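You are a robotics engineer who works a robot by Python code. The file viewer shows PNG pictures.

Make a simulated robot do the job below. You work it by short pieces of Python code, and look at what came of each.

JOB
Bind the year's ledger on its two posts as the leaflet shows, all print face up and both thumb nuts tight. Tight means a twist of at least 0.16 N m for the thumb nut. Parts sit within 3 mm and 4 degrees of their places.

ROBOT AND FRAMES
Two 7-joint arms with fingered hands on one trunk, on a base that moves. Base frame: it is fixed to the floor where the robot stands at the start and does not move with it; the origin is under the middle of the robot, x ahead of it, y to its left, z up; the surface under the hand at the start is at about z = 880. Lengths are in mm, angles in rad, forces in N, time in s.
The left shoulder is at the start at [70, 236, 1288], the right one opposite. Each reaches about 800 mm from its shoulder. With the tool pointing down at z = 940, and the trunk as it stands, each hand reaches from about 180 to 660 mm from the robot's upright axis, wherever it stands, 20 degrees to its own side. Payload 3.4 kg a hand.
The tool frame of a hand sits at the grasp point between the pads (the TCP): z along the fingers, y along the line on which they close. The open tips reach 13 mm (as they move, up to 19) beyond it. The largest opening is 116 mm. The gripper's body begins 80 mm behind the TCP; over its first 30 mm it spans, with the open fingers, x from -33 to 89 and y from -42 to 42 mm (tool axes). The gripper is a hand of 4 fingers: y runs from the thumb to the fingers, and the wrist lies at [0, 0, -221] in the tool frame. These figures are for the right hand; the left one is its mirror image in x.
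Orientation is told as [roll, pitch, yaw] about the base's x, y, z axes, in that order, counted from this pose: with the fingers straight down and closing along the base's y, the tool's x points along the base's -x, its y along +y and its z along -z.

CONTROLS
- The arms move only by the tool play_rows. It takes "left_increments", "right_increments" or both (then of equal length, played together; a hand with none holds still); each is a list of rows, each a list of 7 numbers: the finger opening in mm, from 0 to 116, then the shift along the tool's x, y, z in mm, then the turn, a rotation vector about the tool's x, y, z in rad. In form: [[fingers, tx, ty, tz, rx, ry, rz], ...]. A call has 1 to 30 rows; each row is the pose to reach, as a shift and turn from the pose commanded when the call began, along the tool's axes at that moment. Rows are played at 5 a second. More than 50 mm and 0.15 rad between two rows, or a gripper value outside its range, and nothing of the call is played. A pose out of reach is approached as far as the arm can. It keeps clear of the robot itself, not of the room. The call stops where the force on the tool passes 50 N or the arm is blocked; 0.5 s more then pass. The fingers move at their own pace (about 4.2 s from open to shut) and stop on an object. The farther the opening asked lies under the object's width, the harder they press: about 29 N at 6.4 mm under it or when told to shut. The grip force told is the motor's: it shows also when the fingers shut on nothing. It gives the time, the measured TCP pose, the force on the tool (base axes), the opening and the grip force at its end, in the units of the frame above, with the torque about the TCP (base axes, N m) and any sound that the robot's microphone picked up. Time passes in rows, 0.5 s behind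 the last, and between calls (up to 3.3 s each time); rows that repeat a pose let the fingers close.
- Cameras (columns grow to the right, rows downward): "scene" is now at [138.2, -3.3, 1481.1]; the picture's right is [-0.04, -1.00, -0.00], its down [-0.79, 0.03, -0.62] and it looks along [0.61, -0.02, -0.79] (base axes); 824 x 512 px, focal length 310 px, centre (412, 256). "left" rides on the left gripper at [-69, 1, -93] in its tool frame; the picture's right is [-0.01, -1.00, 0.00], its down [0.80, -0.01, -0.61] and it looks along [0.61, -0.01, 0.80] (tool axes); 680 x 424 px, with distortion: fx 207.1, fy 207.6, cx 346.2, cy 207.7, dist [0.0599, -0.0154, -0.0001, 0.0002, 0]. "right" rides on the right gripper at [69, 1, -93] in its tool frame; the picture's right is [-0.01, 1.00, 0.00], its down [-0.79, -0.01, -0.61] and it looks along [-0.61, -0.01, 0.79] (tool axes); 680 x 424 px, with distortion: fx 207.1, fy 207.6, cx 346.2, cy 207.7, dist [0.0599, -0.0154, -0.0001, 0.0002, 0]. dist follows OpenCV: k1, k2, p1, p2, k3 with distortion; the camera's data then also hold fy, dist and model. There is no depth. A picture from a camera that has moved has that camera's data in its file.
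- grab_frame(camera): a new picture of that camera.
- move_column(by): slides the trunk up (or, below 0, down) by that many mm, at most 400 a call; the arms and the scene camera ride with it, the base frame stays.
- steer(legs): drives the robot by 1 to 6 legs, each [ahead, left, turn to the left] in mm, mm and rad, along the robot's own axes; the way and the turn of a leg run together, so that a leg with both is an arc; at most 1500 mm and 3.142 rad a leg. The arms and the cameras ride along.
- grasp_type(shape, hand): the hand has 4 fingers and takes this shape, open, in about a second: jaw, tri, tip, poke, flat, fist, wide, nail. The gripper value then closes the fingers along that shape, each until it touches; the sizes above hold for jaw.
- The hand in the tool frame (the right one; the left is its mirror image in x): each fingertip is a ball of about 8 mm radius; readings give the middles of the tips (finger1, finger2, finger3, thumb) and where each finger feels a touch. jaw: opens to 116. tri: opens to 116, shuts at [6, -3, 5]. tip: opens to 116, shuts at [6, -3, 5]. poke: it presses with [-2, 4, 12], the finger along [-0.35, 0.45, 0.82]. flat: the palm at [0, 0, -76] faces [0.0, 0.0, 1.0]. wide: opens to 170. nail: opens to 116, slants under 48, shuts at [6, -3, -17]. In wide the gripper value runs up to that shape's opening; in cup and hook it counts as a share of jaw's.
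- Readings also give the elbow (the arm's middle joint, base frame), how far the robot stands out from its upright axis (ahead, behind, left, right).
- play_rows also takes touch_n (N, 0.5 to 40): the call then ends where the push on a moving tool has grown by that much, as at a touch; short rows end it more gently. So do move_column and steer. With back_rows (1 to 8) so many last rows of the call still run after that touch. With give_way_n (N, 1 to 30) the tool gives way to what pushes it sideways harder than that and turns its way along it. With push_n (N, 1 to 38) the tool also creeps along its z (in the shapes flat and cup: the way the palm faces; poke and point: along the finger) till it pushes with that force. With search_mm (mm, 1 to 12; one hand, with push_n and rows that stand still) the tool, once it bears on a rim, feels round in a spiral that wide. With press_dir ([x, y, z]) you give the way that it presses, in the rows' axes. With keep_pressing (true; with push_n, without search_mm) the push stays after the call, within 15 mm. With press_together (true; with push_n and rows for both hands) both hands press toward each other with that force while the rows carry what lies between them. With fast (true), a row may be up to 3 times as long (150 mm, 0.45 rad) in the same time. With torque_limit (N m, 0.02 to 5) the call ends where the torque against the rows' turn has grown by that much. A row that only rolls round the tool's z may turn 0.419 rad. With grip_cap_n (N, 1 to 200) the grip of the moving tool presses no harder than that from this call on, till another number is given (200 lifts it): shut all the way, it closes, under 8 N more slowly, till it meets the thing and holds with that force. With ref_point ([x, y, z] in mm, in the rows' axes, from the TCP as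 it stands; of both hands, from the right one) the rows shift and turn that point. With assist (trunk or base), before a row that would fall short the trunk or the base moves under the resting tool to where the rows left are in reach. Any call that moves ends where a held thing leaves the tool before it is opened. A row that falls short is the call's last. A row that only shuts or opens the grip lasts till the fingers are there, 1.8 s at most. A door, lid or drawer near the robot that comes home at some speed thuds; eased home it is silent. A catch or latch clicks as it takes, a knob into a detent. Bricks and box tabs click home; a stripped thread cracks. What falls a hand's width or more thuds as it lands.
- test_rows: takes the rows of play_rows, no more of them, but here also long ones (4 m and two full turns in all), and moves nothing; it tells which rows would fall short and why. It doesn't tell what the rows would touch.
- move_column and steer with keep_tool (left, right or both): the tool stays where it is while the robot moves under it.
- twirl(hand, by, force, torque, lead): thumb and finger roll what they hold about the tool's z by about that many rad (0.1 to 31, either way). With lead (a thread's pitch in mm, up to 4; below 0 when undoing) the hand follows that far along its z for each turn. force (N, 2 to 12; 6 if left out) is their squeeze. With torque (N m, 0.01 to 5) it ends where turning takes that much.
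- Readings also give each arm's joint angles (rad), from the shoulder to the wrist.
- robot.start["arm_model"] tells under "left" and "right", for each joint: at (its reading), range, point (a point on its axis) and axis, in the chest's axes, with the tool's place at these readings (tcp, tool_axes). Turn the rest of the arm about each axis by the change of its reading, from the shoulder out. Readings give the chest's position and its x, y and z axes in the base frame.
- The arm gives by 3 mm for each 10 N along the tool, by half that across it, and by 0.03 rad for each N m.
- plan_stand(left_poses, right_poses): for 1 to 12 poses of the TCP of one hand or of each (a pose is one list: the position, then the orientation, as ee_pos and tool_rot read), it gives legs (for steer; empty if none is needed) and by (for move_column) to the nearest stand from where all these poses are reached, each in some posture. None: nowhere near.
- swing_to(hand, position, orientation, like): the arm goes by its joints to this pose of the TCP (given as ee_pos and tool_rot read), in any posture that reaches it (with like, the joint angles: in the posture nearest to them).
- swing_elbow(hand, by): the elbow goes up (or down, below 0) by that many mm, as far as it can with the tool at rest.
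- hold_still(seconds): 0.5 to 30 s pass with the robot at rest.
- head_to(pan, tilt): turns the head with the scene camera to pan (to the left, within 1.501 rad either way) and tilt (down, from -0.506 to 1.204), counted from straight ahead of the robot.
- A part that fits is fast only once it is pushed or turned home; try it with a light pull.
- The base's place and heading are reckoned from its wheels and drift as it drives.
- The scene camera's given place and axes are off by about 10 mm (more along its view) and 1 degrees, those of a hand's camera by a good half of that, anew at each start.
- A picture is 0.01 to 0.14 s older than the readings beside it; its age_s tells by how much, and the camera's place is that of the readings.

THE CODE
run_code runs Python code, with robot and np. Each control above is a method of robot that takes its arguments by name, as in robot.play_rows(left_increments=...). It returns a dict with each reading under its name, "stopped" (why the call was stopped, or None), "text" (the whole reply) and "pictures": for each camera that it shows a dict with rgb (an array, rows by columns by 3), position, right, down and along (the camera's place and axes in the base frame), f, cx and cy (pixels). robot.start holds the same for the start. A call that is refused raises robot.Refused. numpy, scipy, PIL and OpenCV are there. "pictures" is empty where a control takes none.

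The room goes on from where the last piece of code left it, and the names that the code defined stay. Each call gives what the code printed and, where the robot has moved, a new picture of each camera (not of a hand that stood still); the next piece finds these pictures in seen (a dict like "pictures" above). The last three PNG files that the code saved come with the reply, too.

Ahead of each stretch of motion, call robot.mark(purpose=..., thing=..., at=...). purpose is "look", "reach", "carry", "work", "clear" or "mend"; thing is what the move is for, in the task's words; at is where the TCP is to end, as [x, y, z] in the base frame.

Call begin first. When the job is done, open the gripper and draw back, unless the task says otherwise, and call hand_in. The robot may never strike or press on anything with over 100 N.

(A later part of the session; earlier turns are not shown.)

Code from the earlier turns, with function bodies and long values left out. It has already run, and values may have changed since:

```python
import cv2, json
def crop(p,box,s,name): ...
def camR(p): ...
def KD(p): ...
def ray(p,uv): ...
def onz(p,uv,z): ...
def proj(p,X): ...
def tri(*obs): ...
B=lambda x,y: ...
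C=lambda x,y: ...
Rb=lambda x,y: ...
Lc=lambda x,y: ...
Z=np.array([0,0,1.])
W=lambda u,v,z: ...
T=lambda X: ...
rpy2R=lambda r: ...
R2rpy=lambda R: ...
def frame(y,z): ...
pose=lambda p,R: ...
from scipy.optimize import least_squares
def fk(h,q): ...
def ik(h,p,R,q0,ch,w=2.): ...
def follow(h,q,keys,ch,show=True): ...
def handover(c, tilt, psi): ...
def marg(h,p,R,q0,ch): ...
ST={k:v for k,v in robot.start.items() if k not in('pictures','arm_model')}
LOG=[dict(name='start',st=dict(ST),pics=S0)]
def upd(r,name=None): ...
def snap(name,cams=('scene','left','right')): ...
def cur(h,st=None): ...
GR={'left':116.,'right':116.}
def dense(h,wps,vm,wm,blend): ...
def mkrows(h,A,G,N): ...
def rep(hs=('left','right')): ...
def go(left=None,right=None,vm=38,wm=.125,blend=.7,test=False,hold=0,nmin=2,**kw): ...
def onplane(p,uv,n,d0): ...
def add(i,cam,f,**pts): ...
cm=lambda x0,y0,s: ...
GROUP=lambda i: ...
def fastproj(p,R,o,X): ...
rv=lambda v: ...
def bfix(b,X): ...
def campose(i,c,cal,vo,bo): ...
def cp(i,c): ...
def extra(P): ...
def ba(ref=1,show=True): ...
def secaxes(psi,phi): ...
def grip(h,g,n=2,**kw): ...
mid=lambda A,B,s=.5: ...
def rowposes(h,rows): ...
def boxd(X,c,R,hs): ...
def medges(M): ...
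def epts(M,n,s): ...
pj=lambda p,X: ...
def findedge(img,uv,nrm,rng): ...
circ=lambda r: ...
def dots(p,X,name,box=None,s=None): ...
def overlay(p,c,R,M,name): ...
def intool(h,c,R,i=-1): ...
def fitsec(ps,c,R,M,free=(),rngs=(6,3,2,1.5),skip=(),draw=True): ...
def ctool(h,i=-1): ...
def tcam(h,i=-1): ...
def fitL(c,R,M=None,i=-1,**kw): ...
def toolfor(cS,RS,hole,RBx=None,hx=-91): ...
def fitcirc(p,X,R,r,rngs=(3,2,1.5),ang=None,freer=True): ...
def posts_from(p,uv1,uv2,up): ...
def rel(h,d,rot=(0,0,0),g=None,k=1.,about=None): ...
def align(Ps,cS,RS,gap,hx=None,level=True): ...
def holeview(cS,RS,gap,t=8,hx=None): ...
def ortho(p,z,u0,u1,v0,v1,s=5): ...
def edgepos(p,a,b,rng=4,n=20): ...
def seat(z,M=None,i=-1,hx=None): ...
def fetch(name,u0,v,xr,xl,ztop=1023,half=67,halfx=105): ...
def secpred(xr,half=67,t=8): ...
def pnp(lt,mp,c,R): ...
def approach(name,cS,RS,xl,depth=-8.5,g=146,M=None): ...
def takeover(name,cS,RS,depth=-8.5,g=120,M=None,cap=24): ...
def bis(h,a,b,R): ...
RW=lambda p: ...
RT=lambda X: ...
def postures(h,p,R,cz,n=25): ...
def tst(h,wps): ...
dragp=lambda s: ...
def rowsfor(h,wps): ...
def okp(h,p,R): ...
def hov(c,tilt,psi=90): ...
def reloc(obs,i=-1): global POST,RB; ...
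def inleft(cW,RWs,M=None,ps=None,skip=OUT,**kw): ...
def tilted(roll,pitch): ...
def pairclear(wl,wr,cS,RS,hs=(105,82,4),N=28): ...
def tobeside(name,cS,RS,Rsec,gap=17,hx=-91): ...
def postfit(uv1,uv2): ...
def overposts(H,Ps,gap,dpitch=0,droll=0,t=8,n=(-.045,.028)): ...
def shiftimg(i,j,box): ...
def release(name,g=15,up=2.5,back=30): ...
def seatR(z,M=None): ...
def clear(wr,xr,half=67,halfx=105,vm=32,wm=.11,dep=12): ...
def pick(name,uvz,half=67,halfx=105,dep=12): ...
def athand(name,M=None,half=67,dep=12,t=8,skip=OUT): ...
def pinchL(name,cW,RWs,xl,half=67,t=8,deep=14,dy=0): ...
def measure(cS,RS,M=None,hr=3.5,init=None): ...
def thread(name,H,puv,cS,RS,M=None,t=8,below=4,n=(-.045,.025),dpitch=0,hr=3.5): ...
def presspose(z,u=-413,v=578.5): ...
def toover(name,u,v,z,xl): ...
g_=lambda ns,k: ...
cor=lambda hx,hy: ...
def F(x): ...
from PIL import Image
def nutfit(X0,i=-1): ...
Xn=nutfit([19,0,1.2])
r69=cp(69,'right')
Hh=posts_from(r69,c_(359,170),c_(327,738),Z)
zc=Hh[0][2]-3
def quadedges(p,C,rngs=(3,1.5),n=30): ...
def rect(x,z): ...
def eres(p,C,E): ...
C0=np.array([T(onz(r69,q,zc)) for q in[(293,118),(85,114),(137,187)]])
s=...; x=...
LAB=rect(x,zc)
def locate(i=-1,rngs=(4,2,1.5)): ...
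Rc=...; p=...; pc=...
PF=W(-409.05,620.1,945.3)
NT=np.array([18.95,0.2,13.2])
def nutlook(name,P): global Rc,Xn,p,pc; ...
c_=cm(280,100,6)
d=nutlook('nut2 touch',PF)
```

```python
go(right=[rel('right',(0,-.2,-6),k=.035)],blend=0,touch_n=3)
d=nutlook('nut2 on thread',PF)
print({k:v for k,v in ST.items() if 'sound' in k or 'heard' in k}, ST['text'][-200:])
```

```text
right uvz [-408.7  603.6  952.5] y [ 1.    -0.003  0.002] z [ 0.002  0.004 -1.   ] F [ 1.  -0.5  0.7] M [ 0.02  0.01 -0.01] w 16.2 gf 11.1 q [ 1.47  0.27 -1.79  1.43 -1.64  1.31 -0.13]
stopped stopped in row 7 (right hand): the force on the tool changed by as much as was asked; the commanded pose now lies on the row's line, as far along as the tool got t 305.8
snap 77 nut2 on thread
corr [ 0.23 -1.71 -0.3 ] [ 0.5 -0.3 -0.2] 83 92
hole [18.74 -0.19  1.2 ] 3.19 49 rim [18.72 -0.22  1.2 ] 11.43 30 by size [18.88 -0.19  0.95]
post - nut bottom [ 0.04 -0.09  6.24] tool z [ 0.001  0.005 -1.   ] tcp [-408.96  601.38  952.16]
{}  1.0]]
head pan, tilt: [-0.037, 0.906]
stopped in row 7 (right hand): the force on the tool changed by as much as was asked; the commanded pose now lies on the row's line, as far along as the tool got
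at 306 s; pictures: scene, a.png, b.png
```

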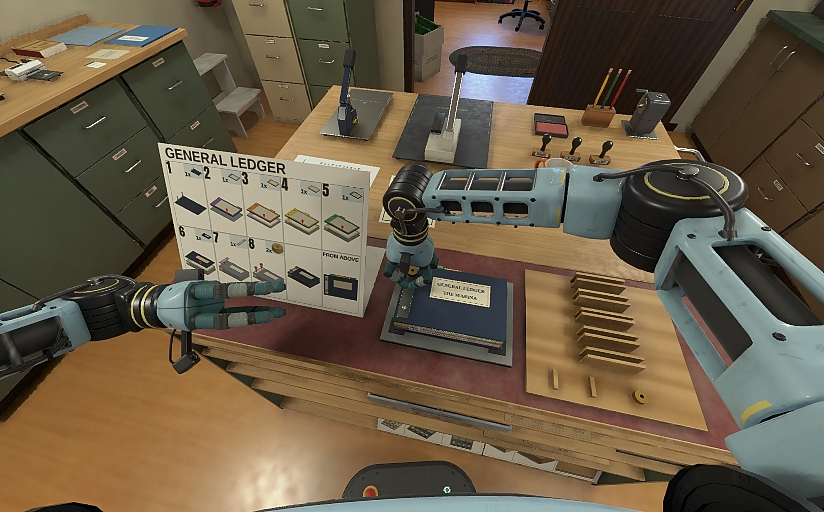

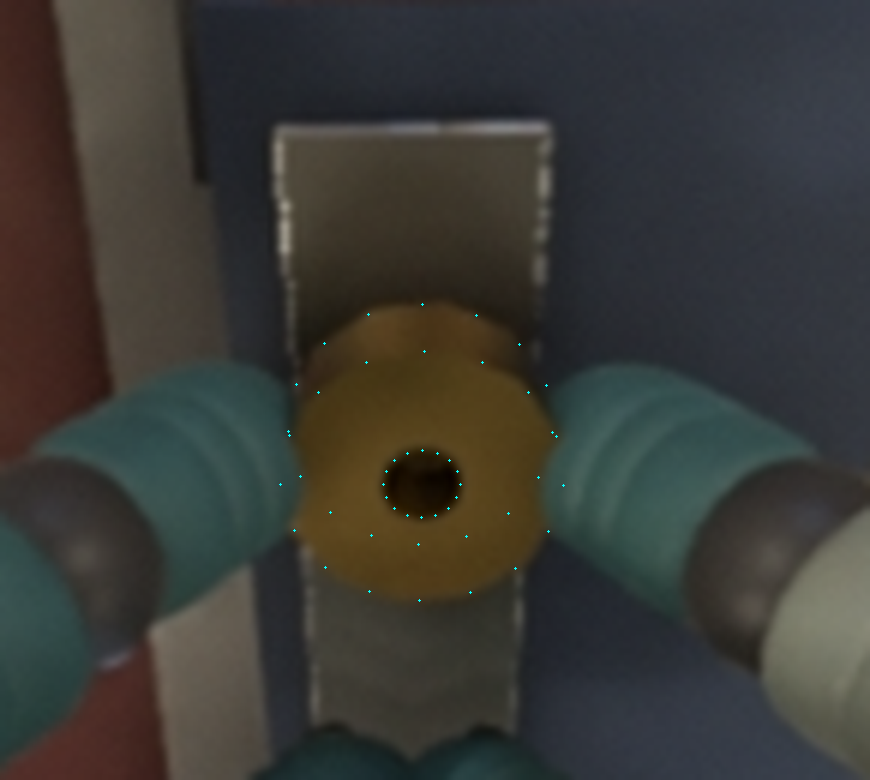

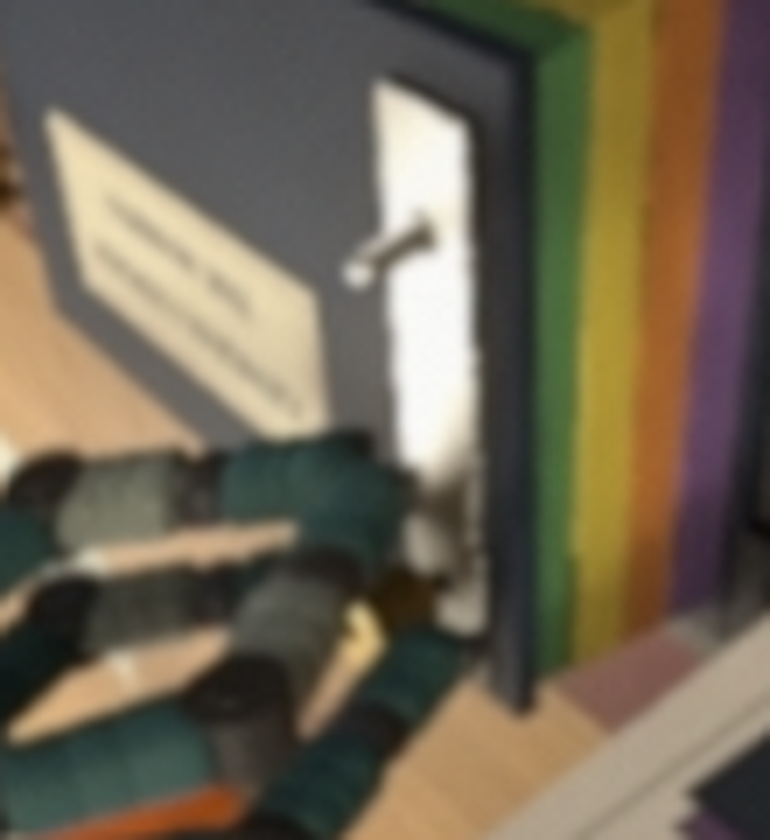

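```python
robot.mark(purpose='work',thing='thumb nut',at=[float(x) for x in cur('right')[0]-4*Z])
def tw(**kw):
    r=upd(robot.twirl(hand='right',**kw));GR['right']=r['right_width'];rep(['right'])
    print('\n'.join(l for l in r['text'].split('\n') if not l.startswith(('left','chest','head','stands','robot x','trunk','right_ee','right_tool','right_elbow','right_joint'))));return r
r=tw(by=0.5,force=6,torque=0.2,lead=1.0)
d=nutlook('nut2 first roll',PF)
```

```text
right uvz [-410.8  605.2  952.3] y [ 0.878 -0.479 -0.001] z [ 0.001  0.004 -1.   ] F [-0.5  0.5 -0.4] M [ 0.03 -0.    0.02] w 24.8 gf 0.1 q [ 1.43  0.27 -1.74  1.42 -1.68  1.34  0.36]
stopped None t 309.5
time: 309.5
right_ft_force: [0.6, 0.4, -0.4]
right_mean force: [1.78, 3.42, 0.79]
right_wrist_torque: [-0.01, -0.03, 0.02]
right_width: 24.8
right_grip_force: 0.1
right_shape: tip
right_fingertips: [[19.2, 16.8, 4.3], [-18.2, 8.6, 1.1], [-18.4, -12.2, 1.1], [18.0, -25.4, 5.4]]
right_touch: [-, -, -, [18.2, -17.2, 4.6]]
fingers rolled: 0.506
strokes: 1
snap 78 nut2 first roll
corr [-1.35  4.54  8.82] [-0.  -0.3  0.4] 75 77
hole [18.    0.65  1.2 ] 4.37 14 rim [17.28  1.64  1.2 ] 11.03 10 by size [16.3   0.75  4.11]
post - nut bottom [-5.75 -4.33 -1.2 ] tool z [ 0.     0.005 -1.   ] tcp [-412.47  608.85  959.62]
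at 310 s; pictures: scene, right, a.png, b.png
```

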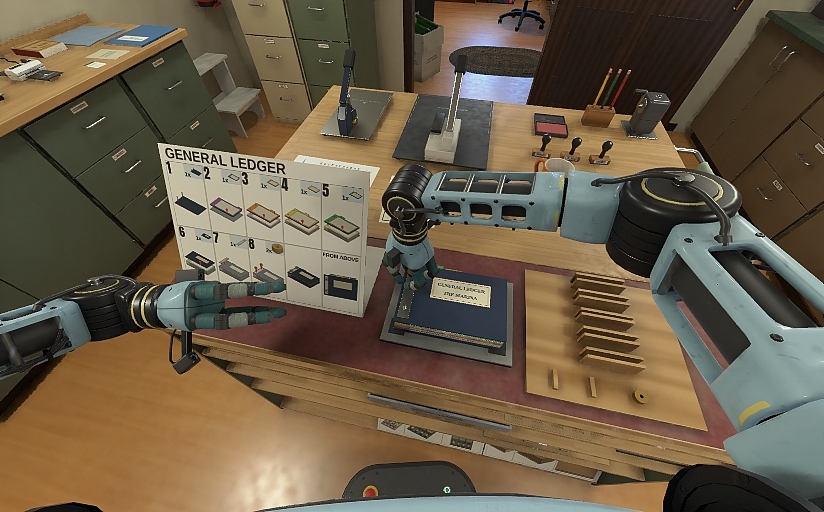

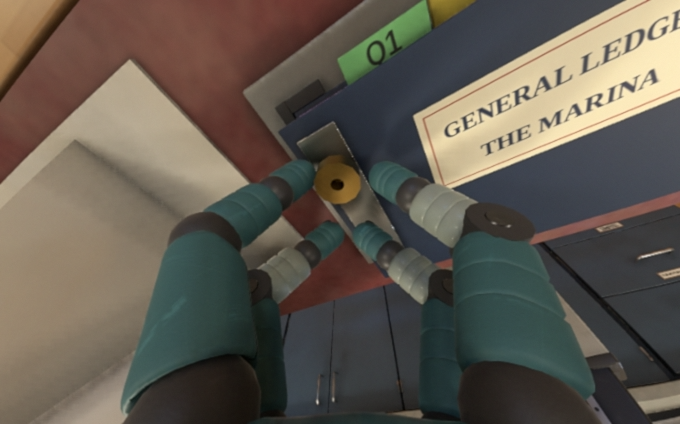

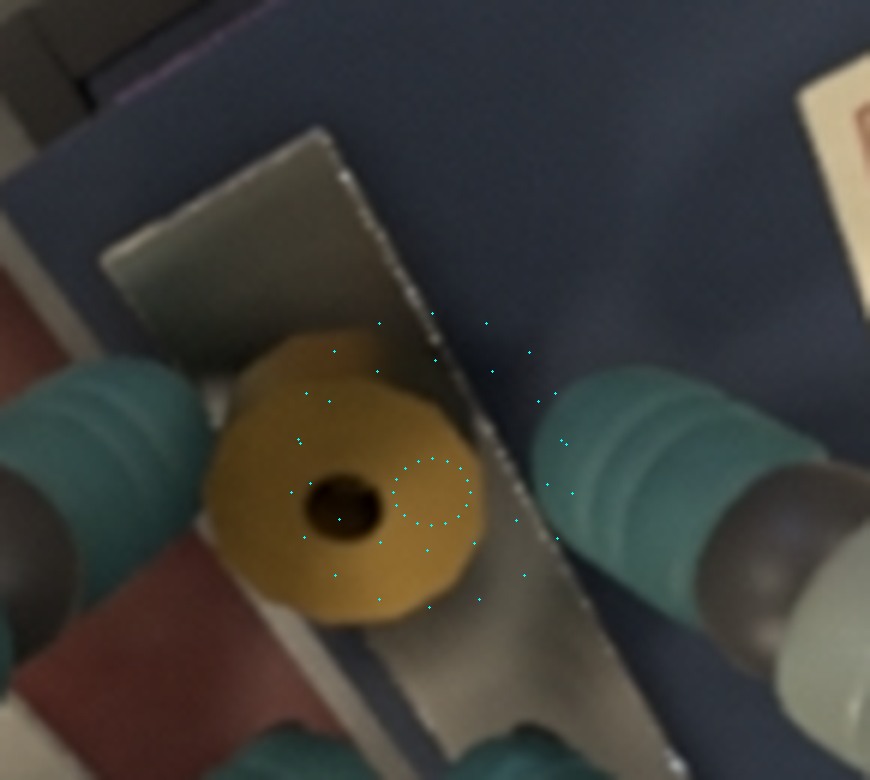

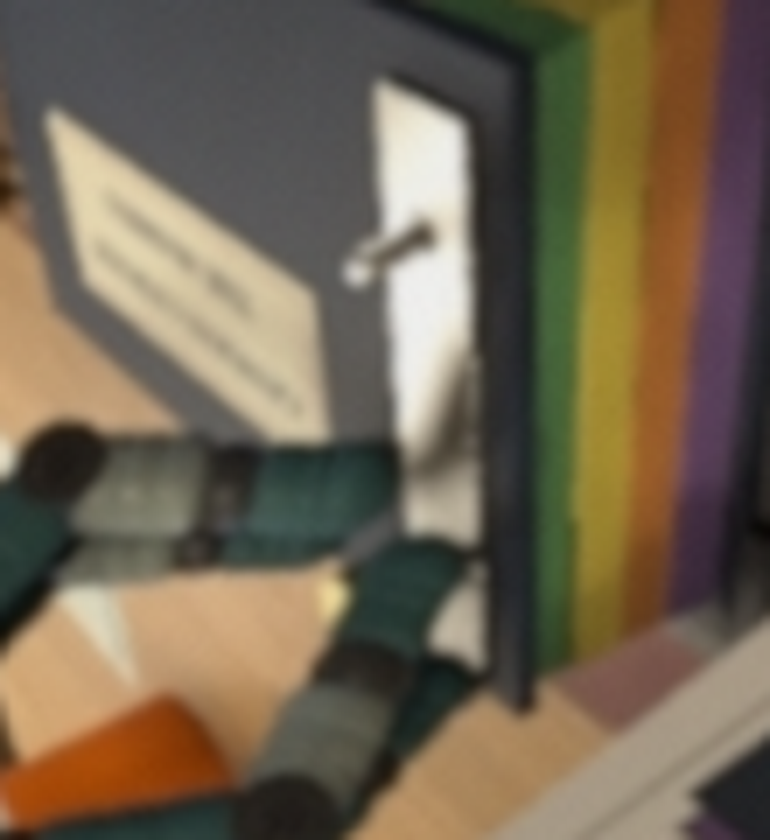

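```python
def findnut(i=-1,z=1.5):
    tc=tcam('right',i);g=cv2.GaussianBlur(tc['rgb'].astype(np.float32),(0,0),2.5)
    sub=g[160:205,325:378];score=sub.sum(2)+3*np.maximum(0,sub[...,2]-sub[...,0]+8)
    y,x=np.unravel_index(score.argmin(),score.shape);X=onplane(tc,(325+x+.5,160+y+.5),np.array([0,0,1.]),z)
    f=fitcirc(tc,X,np.eye(3),3.15,rngs=(3.5,2,1.2));g=fitcirc(tc,f[0],np.eye(3),11.4,rngs=(2,1.2,1))
    Xs=tc['position']+(f[0]-tc['position'])*11.4/g[1]
    print('nut',f[0].round(2),round(f[1],2),f[2],'rim',round(g[1],2),g[2],'by size',Xs.round(2));return f[0],Xs
Xn,Xs=findnut(z=1.2)
def yaw():
    x=T(cur('right')[1][:,0]);a=np.arctan2(x[0],x[1]);return a+2*np.pi if a<-2 else a
def ramp(a,wmax):
    n=int(np.ceil(abs(a)/wmax+1.5));t=np.arange(n)+.5;v=np.minimum(1,np.minimum(t,n-t)/1.5);return a*np.cumsum(v)/v.sum()
def backrows(sh,a,g=32):
    sh=[float(s) for s in sh]
    return [[g,0,0,0,0,0,0],[g,*sh,0,0,0]]+[[g,*sh,0,0,float(t)] for t in ramp(a,.4)]
print(yaw())
rows=backrows([Xn[0]-19,Xn[1],-.8],-.7-yaw())
print(robot.test_rows(right_increments=rows,ref_point=[19,0,0])['text'])
print(list(robot.grab_frame(camera='right').keys()))
```

```text
nut [16.43 -6.55  1.2 ] 3.18 49 rim 11.47 34 by size [16.74 -6.52  0.69]
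0.49926524130260974
every row is in reach
right fingertips at the last pose, as now bent (base frame): [[711.0, 226.0, 949.0], [673.0, 217.0, 952.0], [664.0, 236.0, 952.0], [692.0, 264.0, 948.0]]
['stopped', 'text', 'taken', 'pictures']
at 310 s; pictures: scene
```

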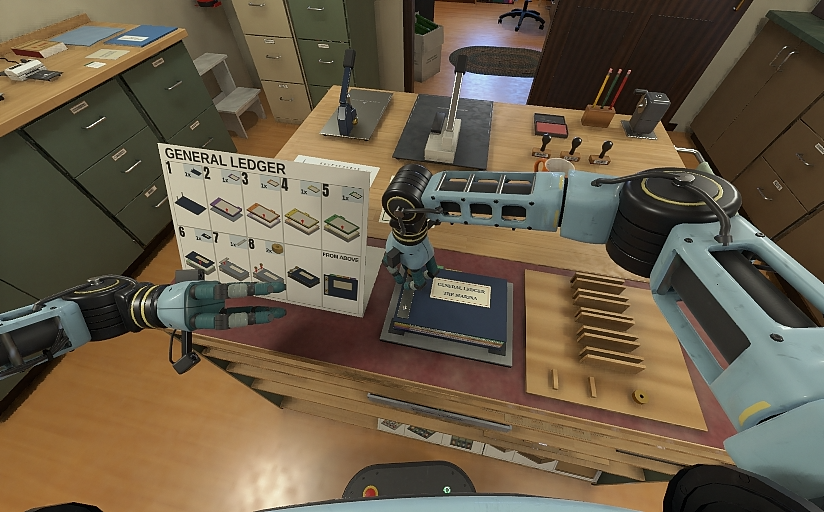

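```python
def backrows(sh,a,g=32):
    sh=[float(s) for s in sh]
    return [[g,*sh,0,0,0]]+[[g,*sh,0,0,float(t)] for t in ramp(a,.4)]
def play(rows,**kw):
    r=upd(robot.play_rows(right_increments=rows,ref_point=[19,0,0],**kw));GR['right']=rows[-1][0];rep(['right'])
    p_,R_=cur('right');F=np.array(r['right_ft_force']);M=np.array(r['right_wrist_torque']);Mn=M-np.cross(R_@[19,0,5.],F)
    print('yaw',round(yaw(),3),'axis',T(p_+R_@[19,0,0]).round(1),'twist at nut',round(Mn[2],3),'tips',r['right_fingertips'],'touch',r.get('right_touch'))
    ex=[l for l in r['text'].split('\n') if not l.startswith(('left','chest','head','stands','robot x','trunk','right','time','stopped'))]
    if ex:print(ex)
    return r
r=play(backrows([16.6-19,-6.5,-1.0],-.7-yaw()))
snap('wound back');Xn,Xs=findnut(z=2)
```

```text
Traceback (most recent call last):
  File "code117", line 11, in <module>
    r=play(backrows([16.6-19,-6.5,-1.0],-.7-yaw()))
  File "code117", line 5, in play
    r=upd(robot.play_rows(right_increments=rows,ref_point=[19,0,0],**kw));GR['right']=rows[-1][0];rep(['right'])
          ~~~~~~~~~~~~~~~^^^^^^^^^^^^^^^^^^^^^^^^^^^^^^^^^^^^^^^^^^^^^^^
Refused: row 3 steps farther than a row can; nothing moved
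at 310 s; pictures: scene
```

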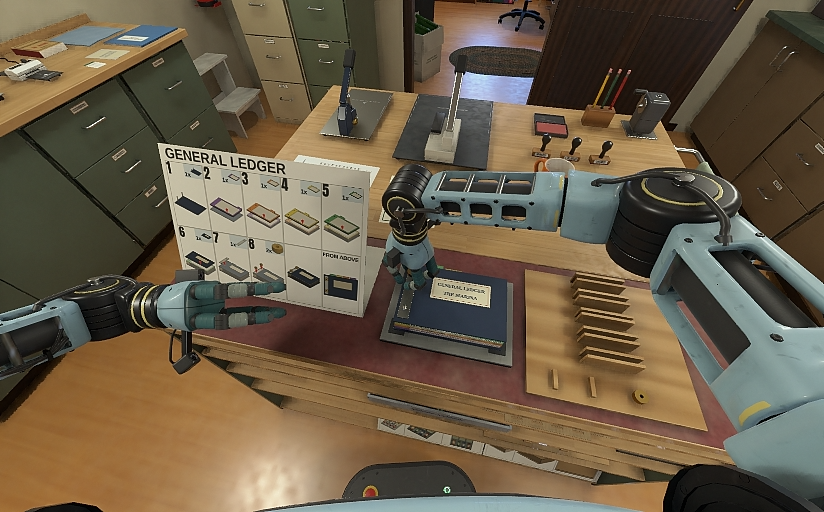

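```python
r=play(backrows([16.6-19,-6.5,-1.0],-.7-yaw()),fast=True)
snap('wound back');Xn,Xs=findnut(z=2)
```

```text
right uvz [-394.7  607.8  953.6] y [0.765 0.644 0.006] z [ 0.003  0.006 -1.   ] F [-0.2 -0.   0.2] M [0.02 0.04 0.  ] w 30.9 gf 0.1 q [ 1.45  0.32 -1.77  1.47 -1.67  1.32 -0.84]
stopped None t 311.2
yaw -0.7 axis [-406.9  622.4  953.7] twist at nut -3.429 tips [[18.8, 23.5, 4.4], [-19.3, 24.4, 5.1], [-18.8, -23.9, 5.4], [18.1, -23.8, 5.1]] touch None
snap 79 wound back
nut [19.86  0.67  2.  ] 3.19 49 rim 11.39 44 by size [19.83  0.67  2.05]
at 311 s; pictures: scene, right
```

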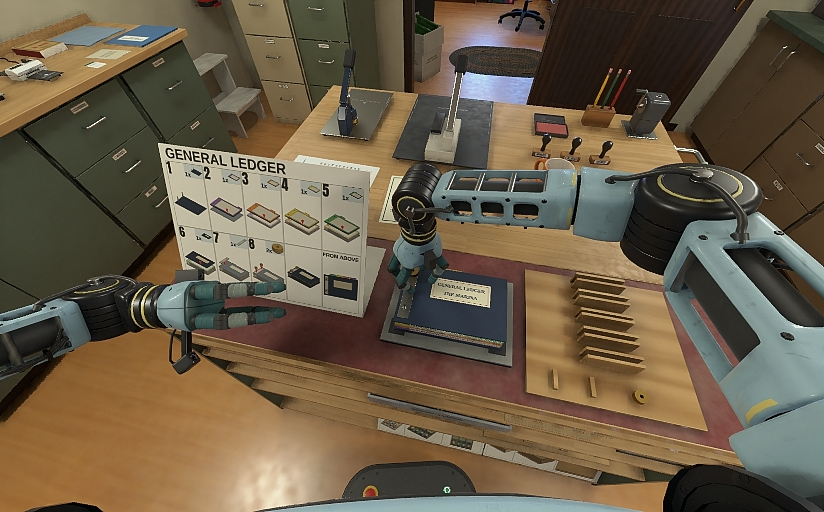

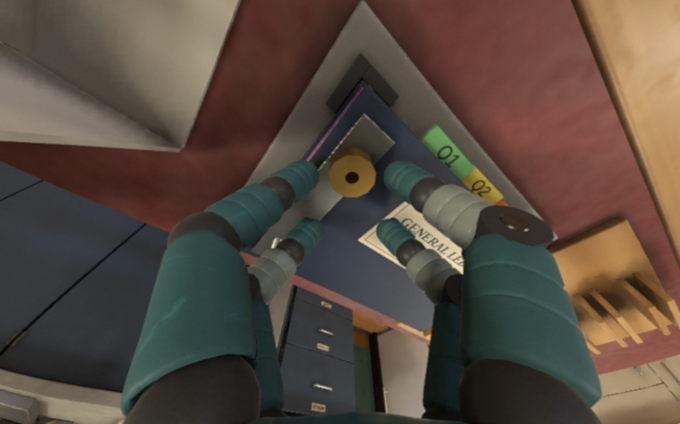

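```python
def play(rows,**kw):
    r=upd(robot.play_rows(right_increments=rows,ref_point=[19,0,0],**kw));GR['right']=rows[-1][0];rep(['right'])
    p_,R_=cur('right');F=np.array(r['right_ft_force']);M=np.array(r['right_wrist_torque']);Mn=M-np.cross(R_@[.019,0,.005],F)
    print('yaw',round(yaw(),3),'axis',T(p_+R_@[19,0,0]).round(1),'twist at nut',round(Mn[2],3),'touch',r.get('right_touch'))
    ex=[l for l in r['text'].split('\n') if not l.startswith(('left','chest','head','stands','robot x','trunk','right','time','stopped'))]
    if ex:print(ex)
    return r
r=play([[14,.8,.6,0,0,0,0]]*3,grip_cap_n=10)
r=play([[14,0,0,0,0,0,float(t)] for t in ramp(3.0-yaw(),.147)],push_n=2,torque_limit=.15)
snap('stroke 1');Xn,Xs=findnut(z=2);p,pc,Rc=locate();print('nut top',T(pc+Rc@Xs).round(2),T(pc+Rc@Xn).round(2))
crop(cp(-1,'left'),(440,50,550,170),7,'/tmp/b.png')
```

```text
right uvz [-397.1  606.6  951.6] y [0.765 0.644 0.005] z [ 0.003  0.005 -1.   ] F [-0.7 -1.1  0.3] M [-0.   -0.02 -0.01] w 17.8 gf 10.2 q [ 1.45  0.32 -1.77  1.46 -1.67  1.32 -0.85]
stopped None t 312.4
yaw -0.7 axis [-409.4  621.1  951.6] twist at nut -0.035 touch [[18.7, 11.5, 3.8], None, None, [18.4, -10.9, 4.3]]
right uvz [-410.1  641.7  951.4] y [-0.99  -0.144 -0.004] z [ 0.004  0.002 -1.   ] F [-0.2 -2.   1.7] M [-0.06 -0.01  0.03] w 17.0 gf 10.3 q [ 1.35  0.23 -1.61  1.24 -1.75  1.41  2.71]
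stopped None t 318.3
yaw 2.997 axis [-407.3  622.9  951.4] twist at nut 0.039 touch [[17.8, 12.1, 3.7], None, None, [16.9, -11.2, 4.3]]
snap 80 stroke 1
nut [18.28  0.86  2.  ] 3.28 49 rim 11.54 29 by size [18.9   0.82  0.92]
corr [-1.33 -0.61  0.49] [ 0.  -0.   9.3] 76 76
nut top [-409.14  620.72  950.12] [-409.27  621.34  949.04]
at 318 s; pictures: scene, right, b.png
```

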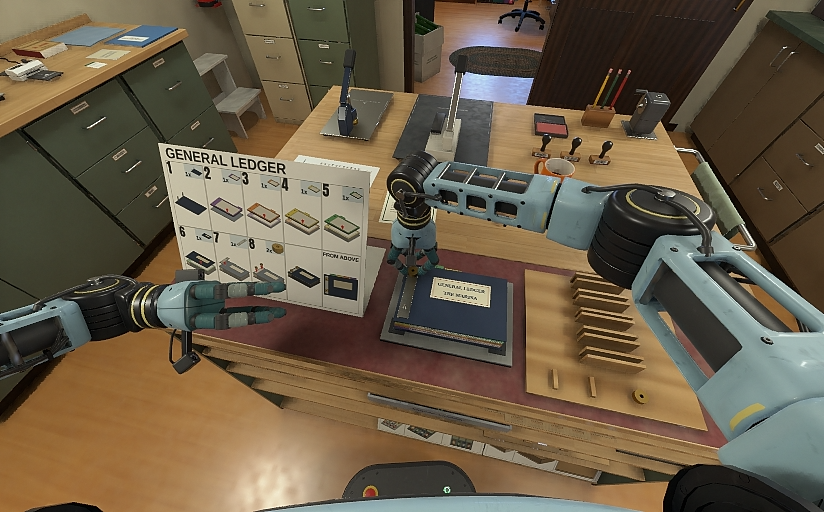

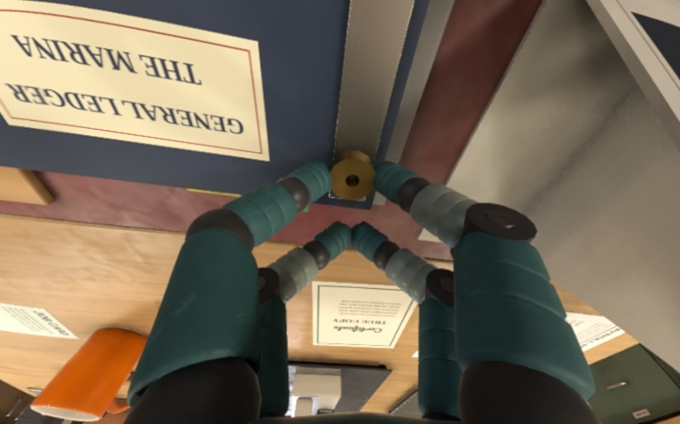

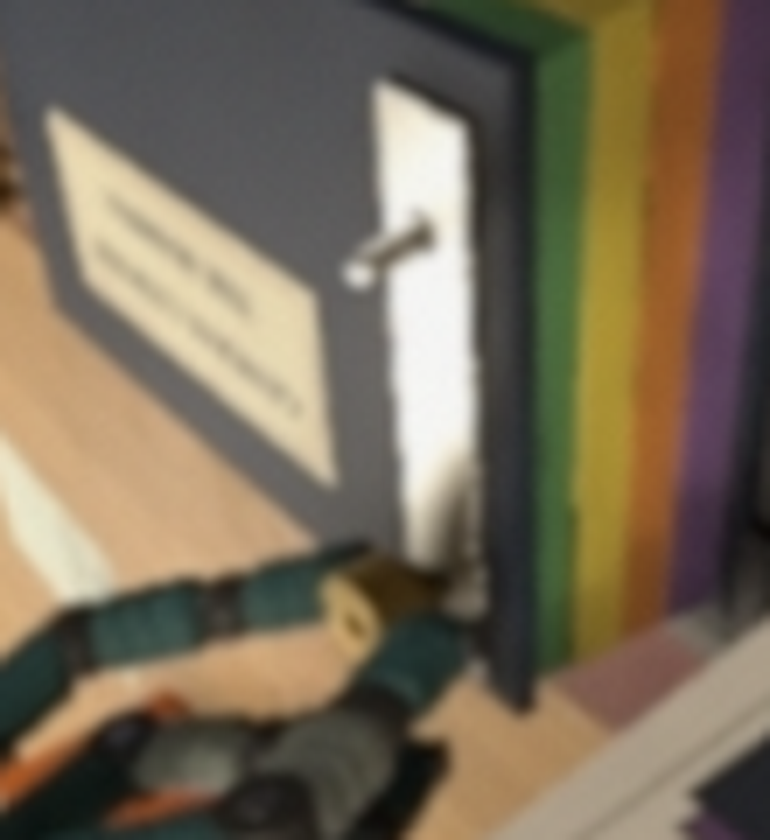

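```python
def cycle(y0=-.7,y1=3.0,lead=1.0,w=.3,cap=10,lim=.15,zt=2.1):
    global Xn,Xs,p,pc,Rc
    sh=[0,0,float(np.clip(Xs[2]-zt,-1,1))*.7]
    play([[32,0,0,0,0,0,0]]+backrows(sh,y0-yaw())[1:],fast=True)
    snap('wound back',('right',));Xn,Xs=findnut(z=zt)
    assert abs(Xs[0]-19)<3.5 and abs(Xs[1])<3.5 and abs(Xs[2]-zt)<2.5
    Xm=(Xn+Xs)/2;sh=[float(.8*(Xm[0]-19)),float(.8*Xm[1]),float(.6*(Xs[2]-zt))]
    play([[14,*sh,0,0,0]]*3,grip_cap_n=cap)
    r=play([[14,0,0,float(lead*t/6.283),0,0,float(t)] for t in ramp(y1-yaw(),w)],fast=True,torque_limit=lim)
    snap('stroke');Xn,Xs=findnut(z=zt)
    try: p,pc,Rc=locate();print('nut top',T(pc+Rc@Xs).round(2),T(pc+Rc@Xn).round(2))
    except Exception as e: print('no label',e)
    return r
def leftstrip(idx,box=(465,110,525,160),s=8):
    ims=[np.array(Image.fromarray(LOG[i]['pics']['left']['rgb']).crop(box).resize(((box[2]-box[0])*s,(box[3]-box[1])*s),Image.LANCZOS)) for i in idx]
    Image.fromarray(np.vstack(ims)).save('/tmp/b.png')
r=cycle();leftstrip([80,-1])
```

```text
right uvz [-395.6  607.2  949.6] y [0.766 0.643 0.003] z [-0.002  0.007 -1.   ] F [ 0.6 -0.4 -0.6] M [-0.   -0.02 -0.01] w 32.7 gf 0.1 q [ 1.43  0.33 -1.74  1.47 -1.69  1.33 -0.85]
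stopped None t 321.9
yaw -0.699 axis [-407.9  621.7  949.7] twist at nut -0.006 touch None
snap 81 wound back
nut [18.48 -0.42  2.1 ] 3.25 49 rim 11.74 43 by size [19.93 -0.47 -0.45]
Traceback (most recent call last):
  File "code120", line 17, in <module>
    r=cycle();leftstrip([80,-1])
  File "code120", line 6, in cycle
    assert abs(Xs[0]-19)<3.5 and abs(Xs[1])<3.5 and abs(Xs[2]-zt)<2.5
           ^^^^^^^^^^^^^^^^^^^^^^^^^^^^^^^^^^^^^^^^^^^^^^^^^^^^^^^^^^
AssertionError
at 322 s; pictures: scene, right
```

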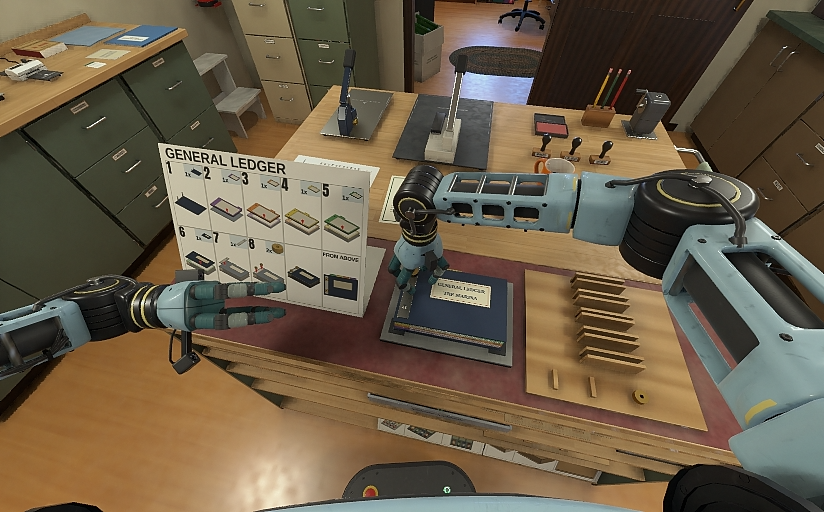

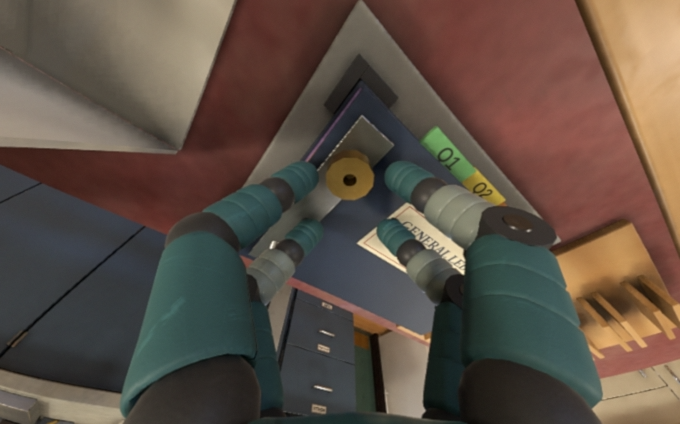

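```python
def relpose(i0,i1,pts,p0=None):
    p0=p0 or cp(i0,'right');g0=cv2.cvtColor(p0['rgb'],cv2.COLOR_RGB2GRAY);rgb=LOG[i1]['pics']['right']['rgb'];g1=cv2.cvtColor(rgb,cv2.COLOR_RGB2GRAY)
    uv=np.float32([q[:2] for q in pts]);X=np.array([onz(p0,q[:2],q[2]) for q in pts])
    u1,st,_=cv2.calcOpticalFlowPyrLK(g0,g1,uv-.5,None,winSize=(13,13),maxLevel=2);u1=u1+.5
    def mv(x):
        Q=rv(x[3:]);q=dict(p0);q.update(rgb=rgb,position=p0['position']+x[:3],right=Q@p0['right'],down=Q@p0['down'],along=Q@p0['along']);return q
    s=least_squares(lambda x:np.r_[(pj(mv(x),X)-u1).ravel(),x[3:]*20],np.zeros(6),loss='soft_l1',f_scale=.2,x_scale=[1,1,1,.01,.01,.01])
    print('cam shift',T(s.x[:3]).round(2),'res',np.abs(s.fun[:-3]).reshape(-1,2).max(1).round(1));return mv(s.x)
def nutuv(i):
    X,_=findnut(i,z=1.);return pj(tcam('right',i),X)[0]
def zon(p,uv,P):
    o,d=ray(p,uv);t=((P-o)[:2]@d[:2])/(d[:2]@d[:2]);X=o+t*d;return round(X[2],2),round(np.linalg.norm((X-P)[:2]),2)
ptsF=[(364,115,934.7),(395,142,934.7),(365,82,931.7),(407,203,931.7),(361,240,931.7),(410,226,931.7),(428,240,931.7),(448,159,928),(481,188,920),(435,126,928),(180,150,887),(362,55,897),(622,219,889),(276,243,940)]
p79=cp(79,'right');A79=onz(p79,nutuv(79),951.0);print(T(A79))
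print(zon(relpose(79,81,ptsF),nutuv(81),A79))
ims=[np.array(Image.fromarray(LOG[i]['pics']['right']['rgb']).crop((310,100,410,215)).resize((700,805),Image.LANCZOS)) for i in (79,81)];Image.fromarray(np.hstack(ims)).save('/tmp/a.png')
```

```text
nut [20.42  0.63  1.  ] 3.16 49 rim 11.27 44 by size [19.83  0.67  2.05]
[-409.495  622.607  951.   ]
cam shift [ 1.48  0.36 -2.14] res [0.6 0.5 0.  2.1 0.4 1.3 0.9 0.6 0.4 0.4 0.9 0.5 0.1 1.7]
nut [19.11 -0.44  1.  ] 3.21 49 rim 11.59 43 by size [19.93 -0.47 -0.45]
(np.float64(950.93), np.float64(0.22))
at 322 s; pictures: a.png
```

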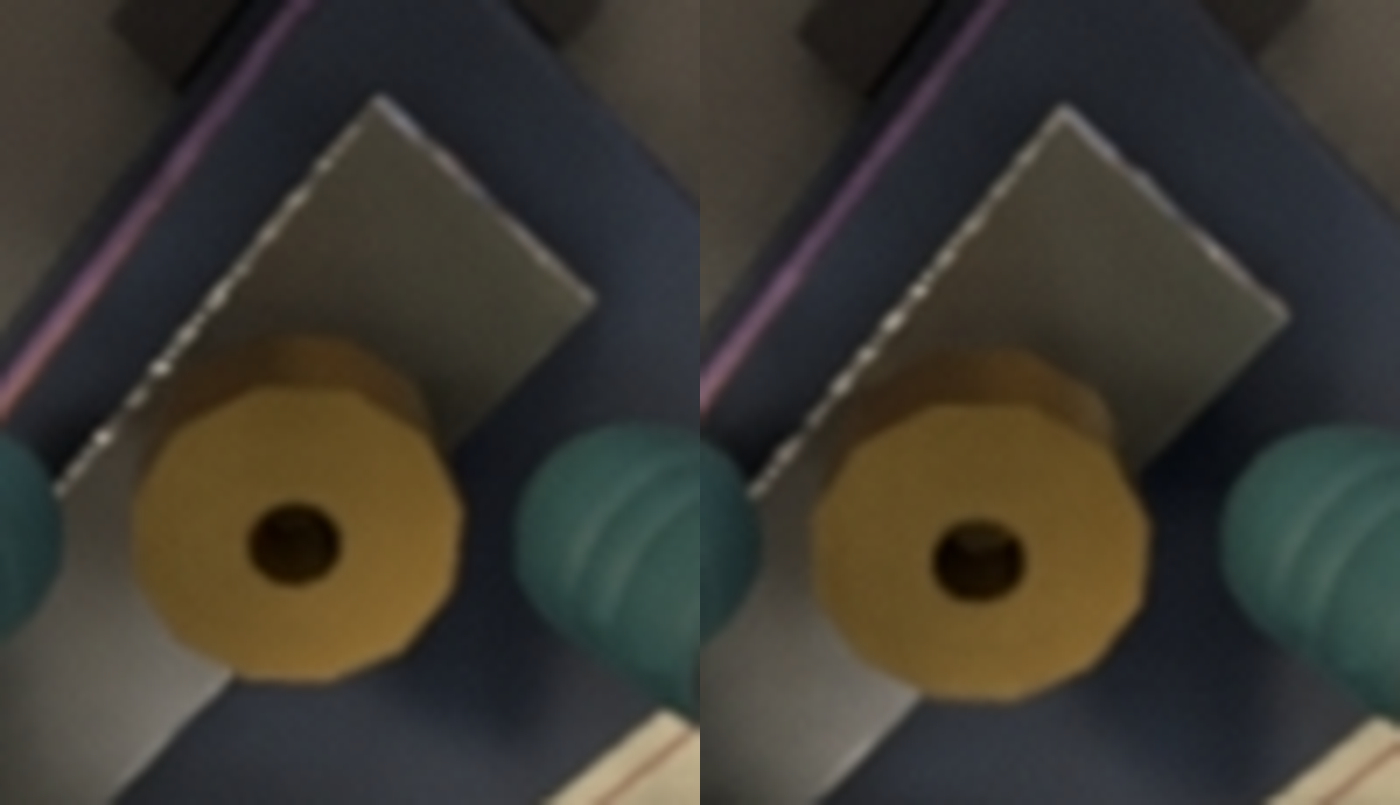

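```python
def back(y0=-.7,zt=2.1):
    global Xn,Xs
    sh=[0,0,float(np.clip(Xs[2]-zt,-1,1))*.7]
    play([[32,0,0,0,0,0,0]]+backrows(sh,y0-yaw())[1:],fast=True)
    snap('wound back',('right',));Xn,Xs=findnut(z=zt);BK.append(len(LOG)-1)
def stroke(y1=3.0,lead=1.0,w=.3,cap=10,lim=.15,zt=2.1):
    global Xn,Xs,p,pc,Rc
    assert abs(Xs[0]-19)<3.5 and abs(Xs[1])<3.5 and abs(Xs[2]-zt)<3.5
    sh=[float(.8*(Xs[0]-19)),float(.8*Xs[1]),float(.7*(Xs[2]-zt))]
    play([[14,*sh,0,0,0]]*3,grip_cap_n=cap)
    r=play([[14,0,0,float(lead*t/6.283),0,0,float(t)] for t in ramp(y1-yaw(),w)],fast=True,torque_limit=lim)
    snap('stroke');Xn,Xs=findnut(z=zt)
    try: p,pc,Rc=locate();print('nut top',T(pc+Rc@Xs).round(2))
    except Exception as e: print('no label',e)
    return r
def bores(idx):
    ims=[]
    for i in idx:
        u,v=nutuv(i);M=np.float32([[14,0,150-14*(u-.5)],[0,14,150-14*(v-.5)]]);a=cv2.warpAffine(LOG[i]['pics']['right']['rgb'],M,(300,300),flags=cv2.INTER_CUBIC)
        ims.append((255*(a/255.)**.6).astype(np.uint8))
    Image.fromarray(np.hstack(ims)).save('/tmp/a.png')
BK=[79,81]
r=stroke();leftstrip([80,-1]);bores([79,80,81,-1])
```

```text
right uvz [-395.2  607.9  951.9] y [0.767 0.642 0.003] z [-0.     0.005 -1.   ] F [-0.8 -1.8 -0.5] M [-0.   -0.06  0.04] w 17.5 gf 10.0 q [ 1.43  0.33 -1.74  1.46 -1.69  1.34 -0.85]
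stopped None t 323.1
yaw -0.697 axis [-407.4  622.5  952. ] twist at nut 0.007 touch [[19.8, 11.4, 4.1], None, None, [18.3, -12.0, 3.7]]
right uvz [-411.2  640.9  951.4] y [-0.99  -0.142 -0.002] z [ 0.002  0.002 -1.   ] F [ 0.8 -0.5  0.3] M [ 0.01 -0.01  0.06] w 16.8 gf 10.1 q [ 1.34  0.23 -1.6   1.23 -1.76  1.42  2.7 ]
stopped None t 326.6
yaw 2.999 axis [-408.5  622.1  951.4] twist at nut 0.047 touch [[19.2, 11.2, 3.5], None, None, [18.6, -10.9, 3.4]]
snap 82 stroke
nut [19.35 -0.04  2.1 ] 3.24 49 rim 11.45 27 by size [19.58 -0.05  1.69]
corr [-0.87 -0.96 -0.25] [ 0.1 -0.2  3. ] 76 76
nut top [-409.03  620.64  949.68]
nut [20.42  0.63  1.  ] 3.16 49 rim 11.27 44 by size [19.83  0.67  2.05]
nut [18.85  0.82  1.  ] 3.24 49 rim 11.41 29 by size [18.9   0.82  0.92]
nut [19.11 -0.44  1.  ] 3.21 49 rim 11.59 43 by size [19.93 -0.47 -0.45]
nut [19.96 -0.06  1.  ] 3.2 49 rim 11.31 27 by size [19.58 -0.05  1.69]
at 327 s; pictures: scene, right, b.png, a.png
```

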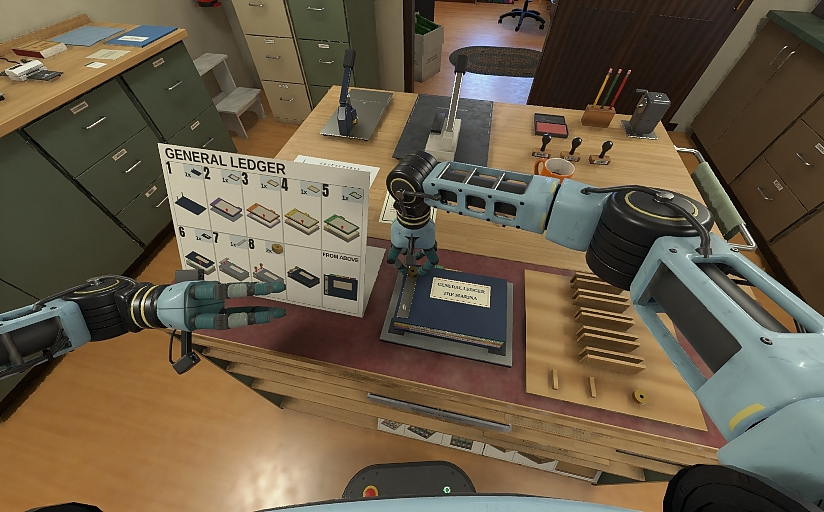

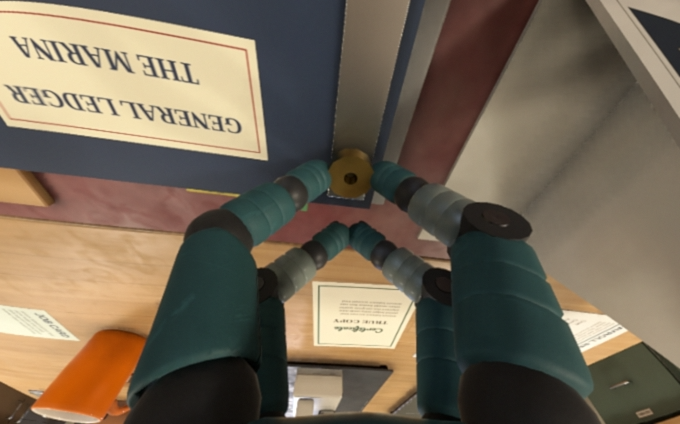

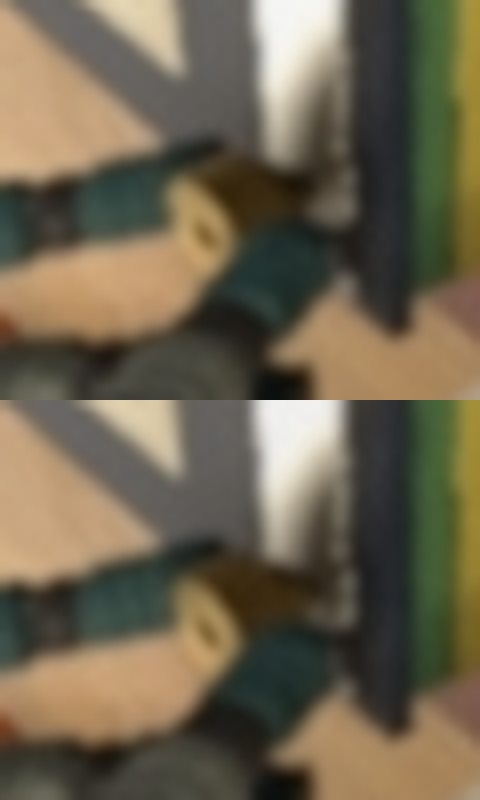

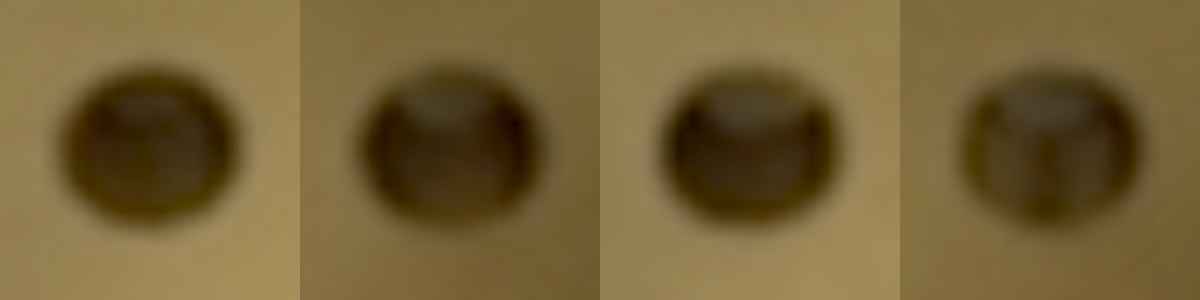

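```python
SK=[80,82]
for k in range(2):
    back();r=stroke(y1=3.15);SK.append(len(LOG)-1)
    if r['stopped']:break
leftstrip(SK,s=6);bores(SK)
```

```text
right uvz [-397.3  608.7  953. ] y [0.765 0.644 0.   ] z [-0.005  0.005 -1.   ] F [ 0.6  0.1 -0.4] M [-0.03  0.    0.01] w 32.7 gf 0.1 q [ 1.42  0.32 -1.74  1.46 -1.7   1.34 -0.85]
stopped None t 330.2
yaw -0.7 axis [-409.5  623.3  953.1] twist at nut 0.019 touch None
snap 83 wound back
nut [18.57  0.48  2.1 ] 3.19 49 rim 11.39 46 by size [18.53  0.48  2.17]
right uvz [-397.1  608.9  953. ] y [0.767 0.641 0.   ] z [-0.004  0.005 -1.   ] F [-0.6  0.6 -1.2] M [0.02 0.04 0.02] w 17.3 gf 9.7 q [ 1.42  0.33 -1.74  1.46 -1.7   1.34 -0.85]
stopped None t 331.6
yaw -0.696 axis [-409.3  623.5  953.1] twist at nut 0.019 touch [[19.4, 10.4, 4.2], None, None, [19.2, -10.4, 3.6]]
right uvz [-408.2  641.2  951.9] y [-1.     0.009 -0.004] z [ 0.004  0.004 -1.   ] F [-0.6 -1.6  0.1] M [ 0.02  0.04 -0.02] w 15.6 gf 8.6 q [ 1.33  0.25 -1.59  1.26 -1.77  1.42  2.86]
stopped None t 335.2
yaw 3.15 axis [-408.4  622.2  951.8] twist at nut -0.008 touch [[19.2, 10.7, 5.1], None, None, [19.2, -11.1, 3.9]]
snap 84 stroke
nut [19.23  0.69  2.1 ] 3.17 44 rim 11.3 26 by size [18.8   0.72  2.87]
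corr [-0.62 -0.09 -0.49] [-0.2  0.   1.2] 102 102
nut top [-409.05  620.5   949.09]
right uvz [-396.   607.   951.2] y [ 0.763  0.646 -0.003] z [-0.005  0.001 -1.   ] F [ 0.   0.2 -0.5] M [ 0.01 -0.02 -0.04] w 31.9 gf 0.1 q [ 1.42  0.33 -1.74  1.46 -1.69  1.34 -0.86]
stopped None t 339.0
yaw -0.703 axis [-408.3  621.5  951.3] twist at nut -0.037 touch None
snap 85 wound back
nut [18.88  0.01  2.1 ] 3.2 49 rim 11.45 46 by size [19.09 -0.    1.72]
right uvz [-396.1  609.1  951.6] y [ 0.764  0.645 -0.003] z [-0.005  0.001 -1.   ] F [-0.   0.9  0.1] M [ 0.01 -0.03 -0.02] w 17.5 gf 10.2 q [ 1.42  0.33 -1.74  1.46 -1.69  1.34 -0.86]
stopped None t 340.6
yaw -0.701 axis [-408.4  623.6  951.7] twist at nut -0.009 touch [[18.9, 10.5, 5.2], None, None, [18.5, -12.3, 4.4]]
right uvz [-407.6  642.3  950.8] y [-1.     0.005 -0.001] z [ 0.001  0.001 -1.   ] F [ 0.9 -2.7 -0.2] M [0.   0.03 0.07] w 17.2 gf 9.9 q [ 1.34  0.24 -1.61  1.24 -1.75  1.41  2.86]
stopped None t 344.1
yaw 3.146 axis [-407.7  623.3  950.8] twist at nut 0.053 touch [[19.3, 11.2, 4.8], None, None, [18.5, -10.9, 4.0]]
snap 86 stroke
nut [19.74  0.46  2.1 ] 3.26 49 rim 11.41 24 by size [19.78  0.46  2.02]
corr [-0.85 -1.75 -0.88] [-0.   0.1  7.4] 99 99
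nut top [-408.96  620.52  948.6 ]
nut [18.85  0.82  1.  ] 3.24 49 rim 11.41 29 by size [18.9   0.82  0.92]
nut [19.96 -0.06  1.  ] 3.2 49 rim 11.31 27 by size [19.58 -0.05  1.69]
nut [19.85  0.66  1.  ] 3.13 44 rim 11.16 26 by size [18.8   0.72  2.87]
nut [20.35  0.43  1.  ] 3.22 49 rim 11.27 25 by size [19.79  0.46  2.01]
at 344 s; pictures: scene, right, b.png, a.png
```

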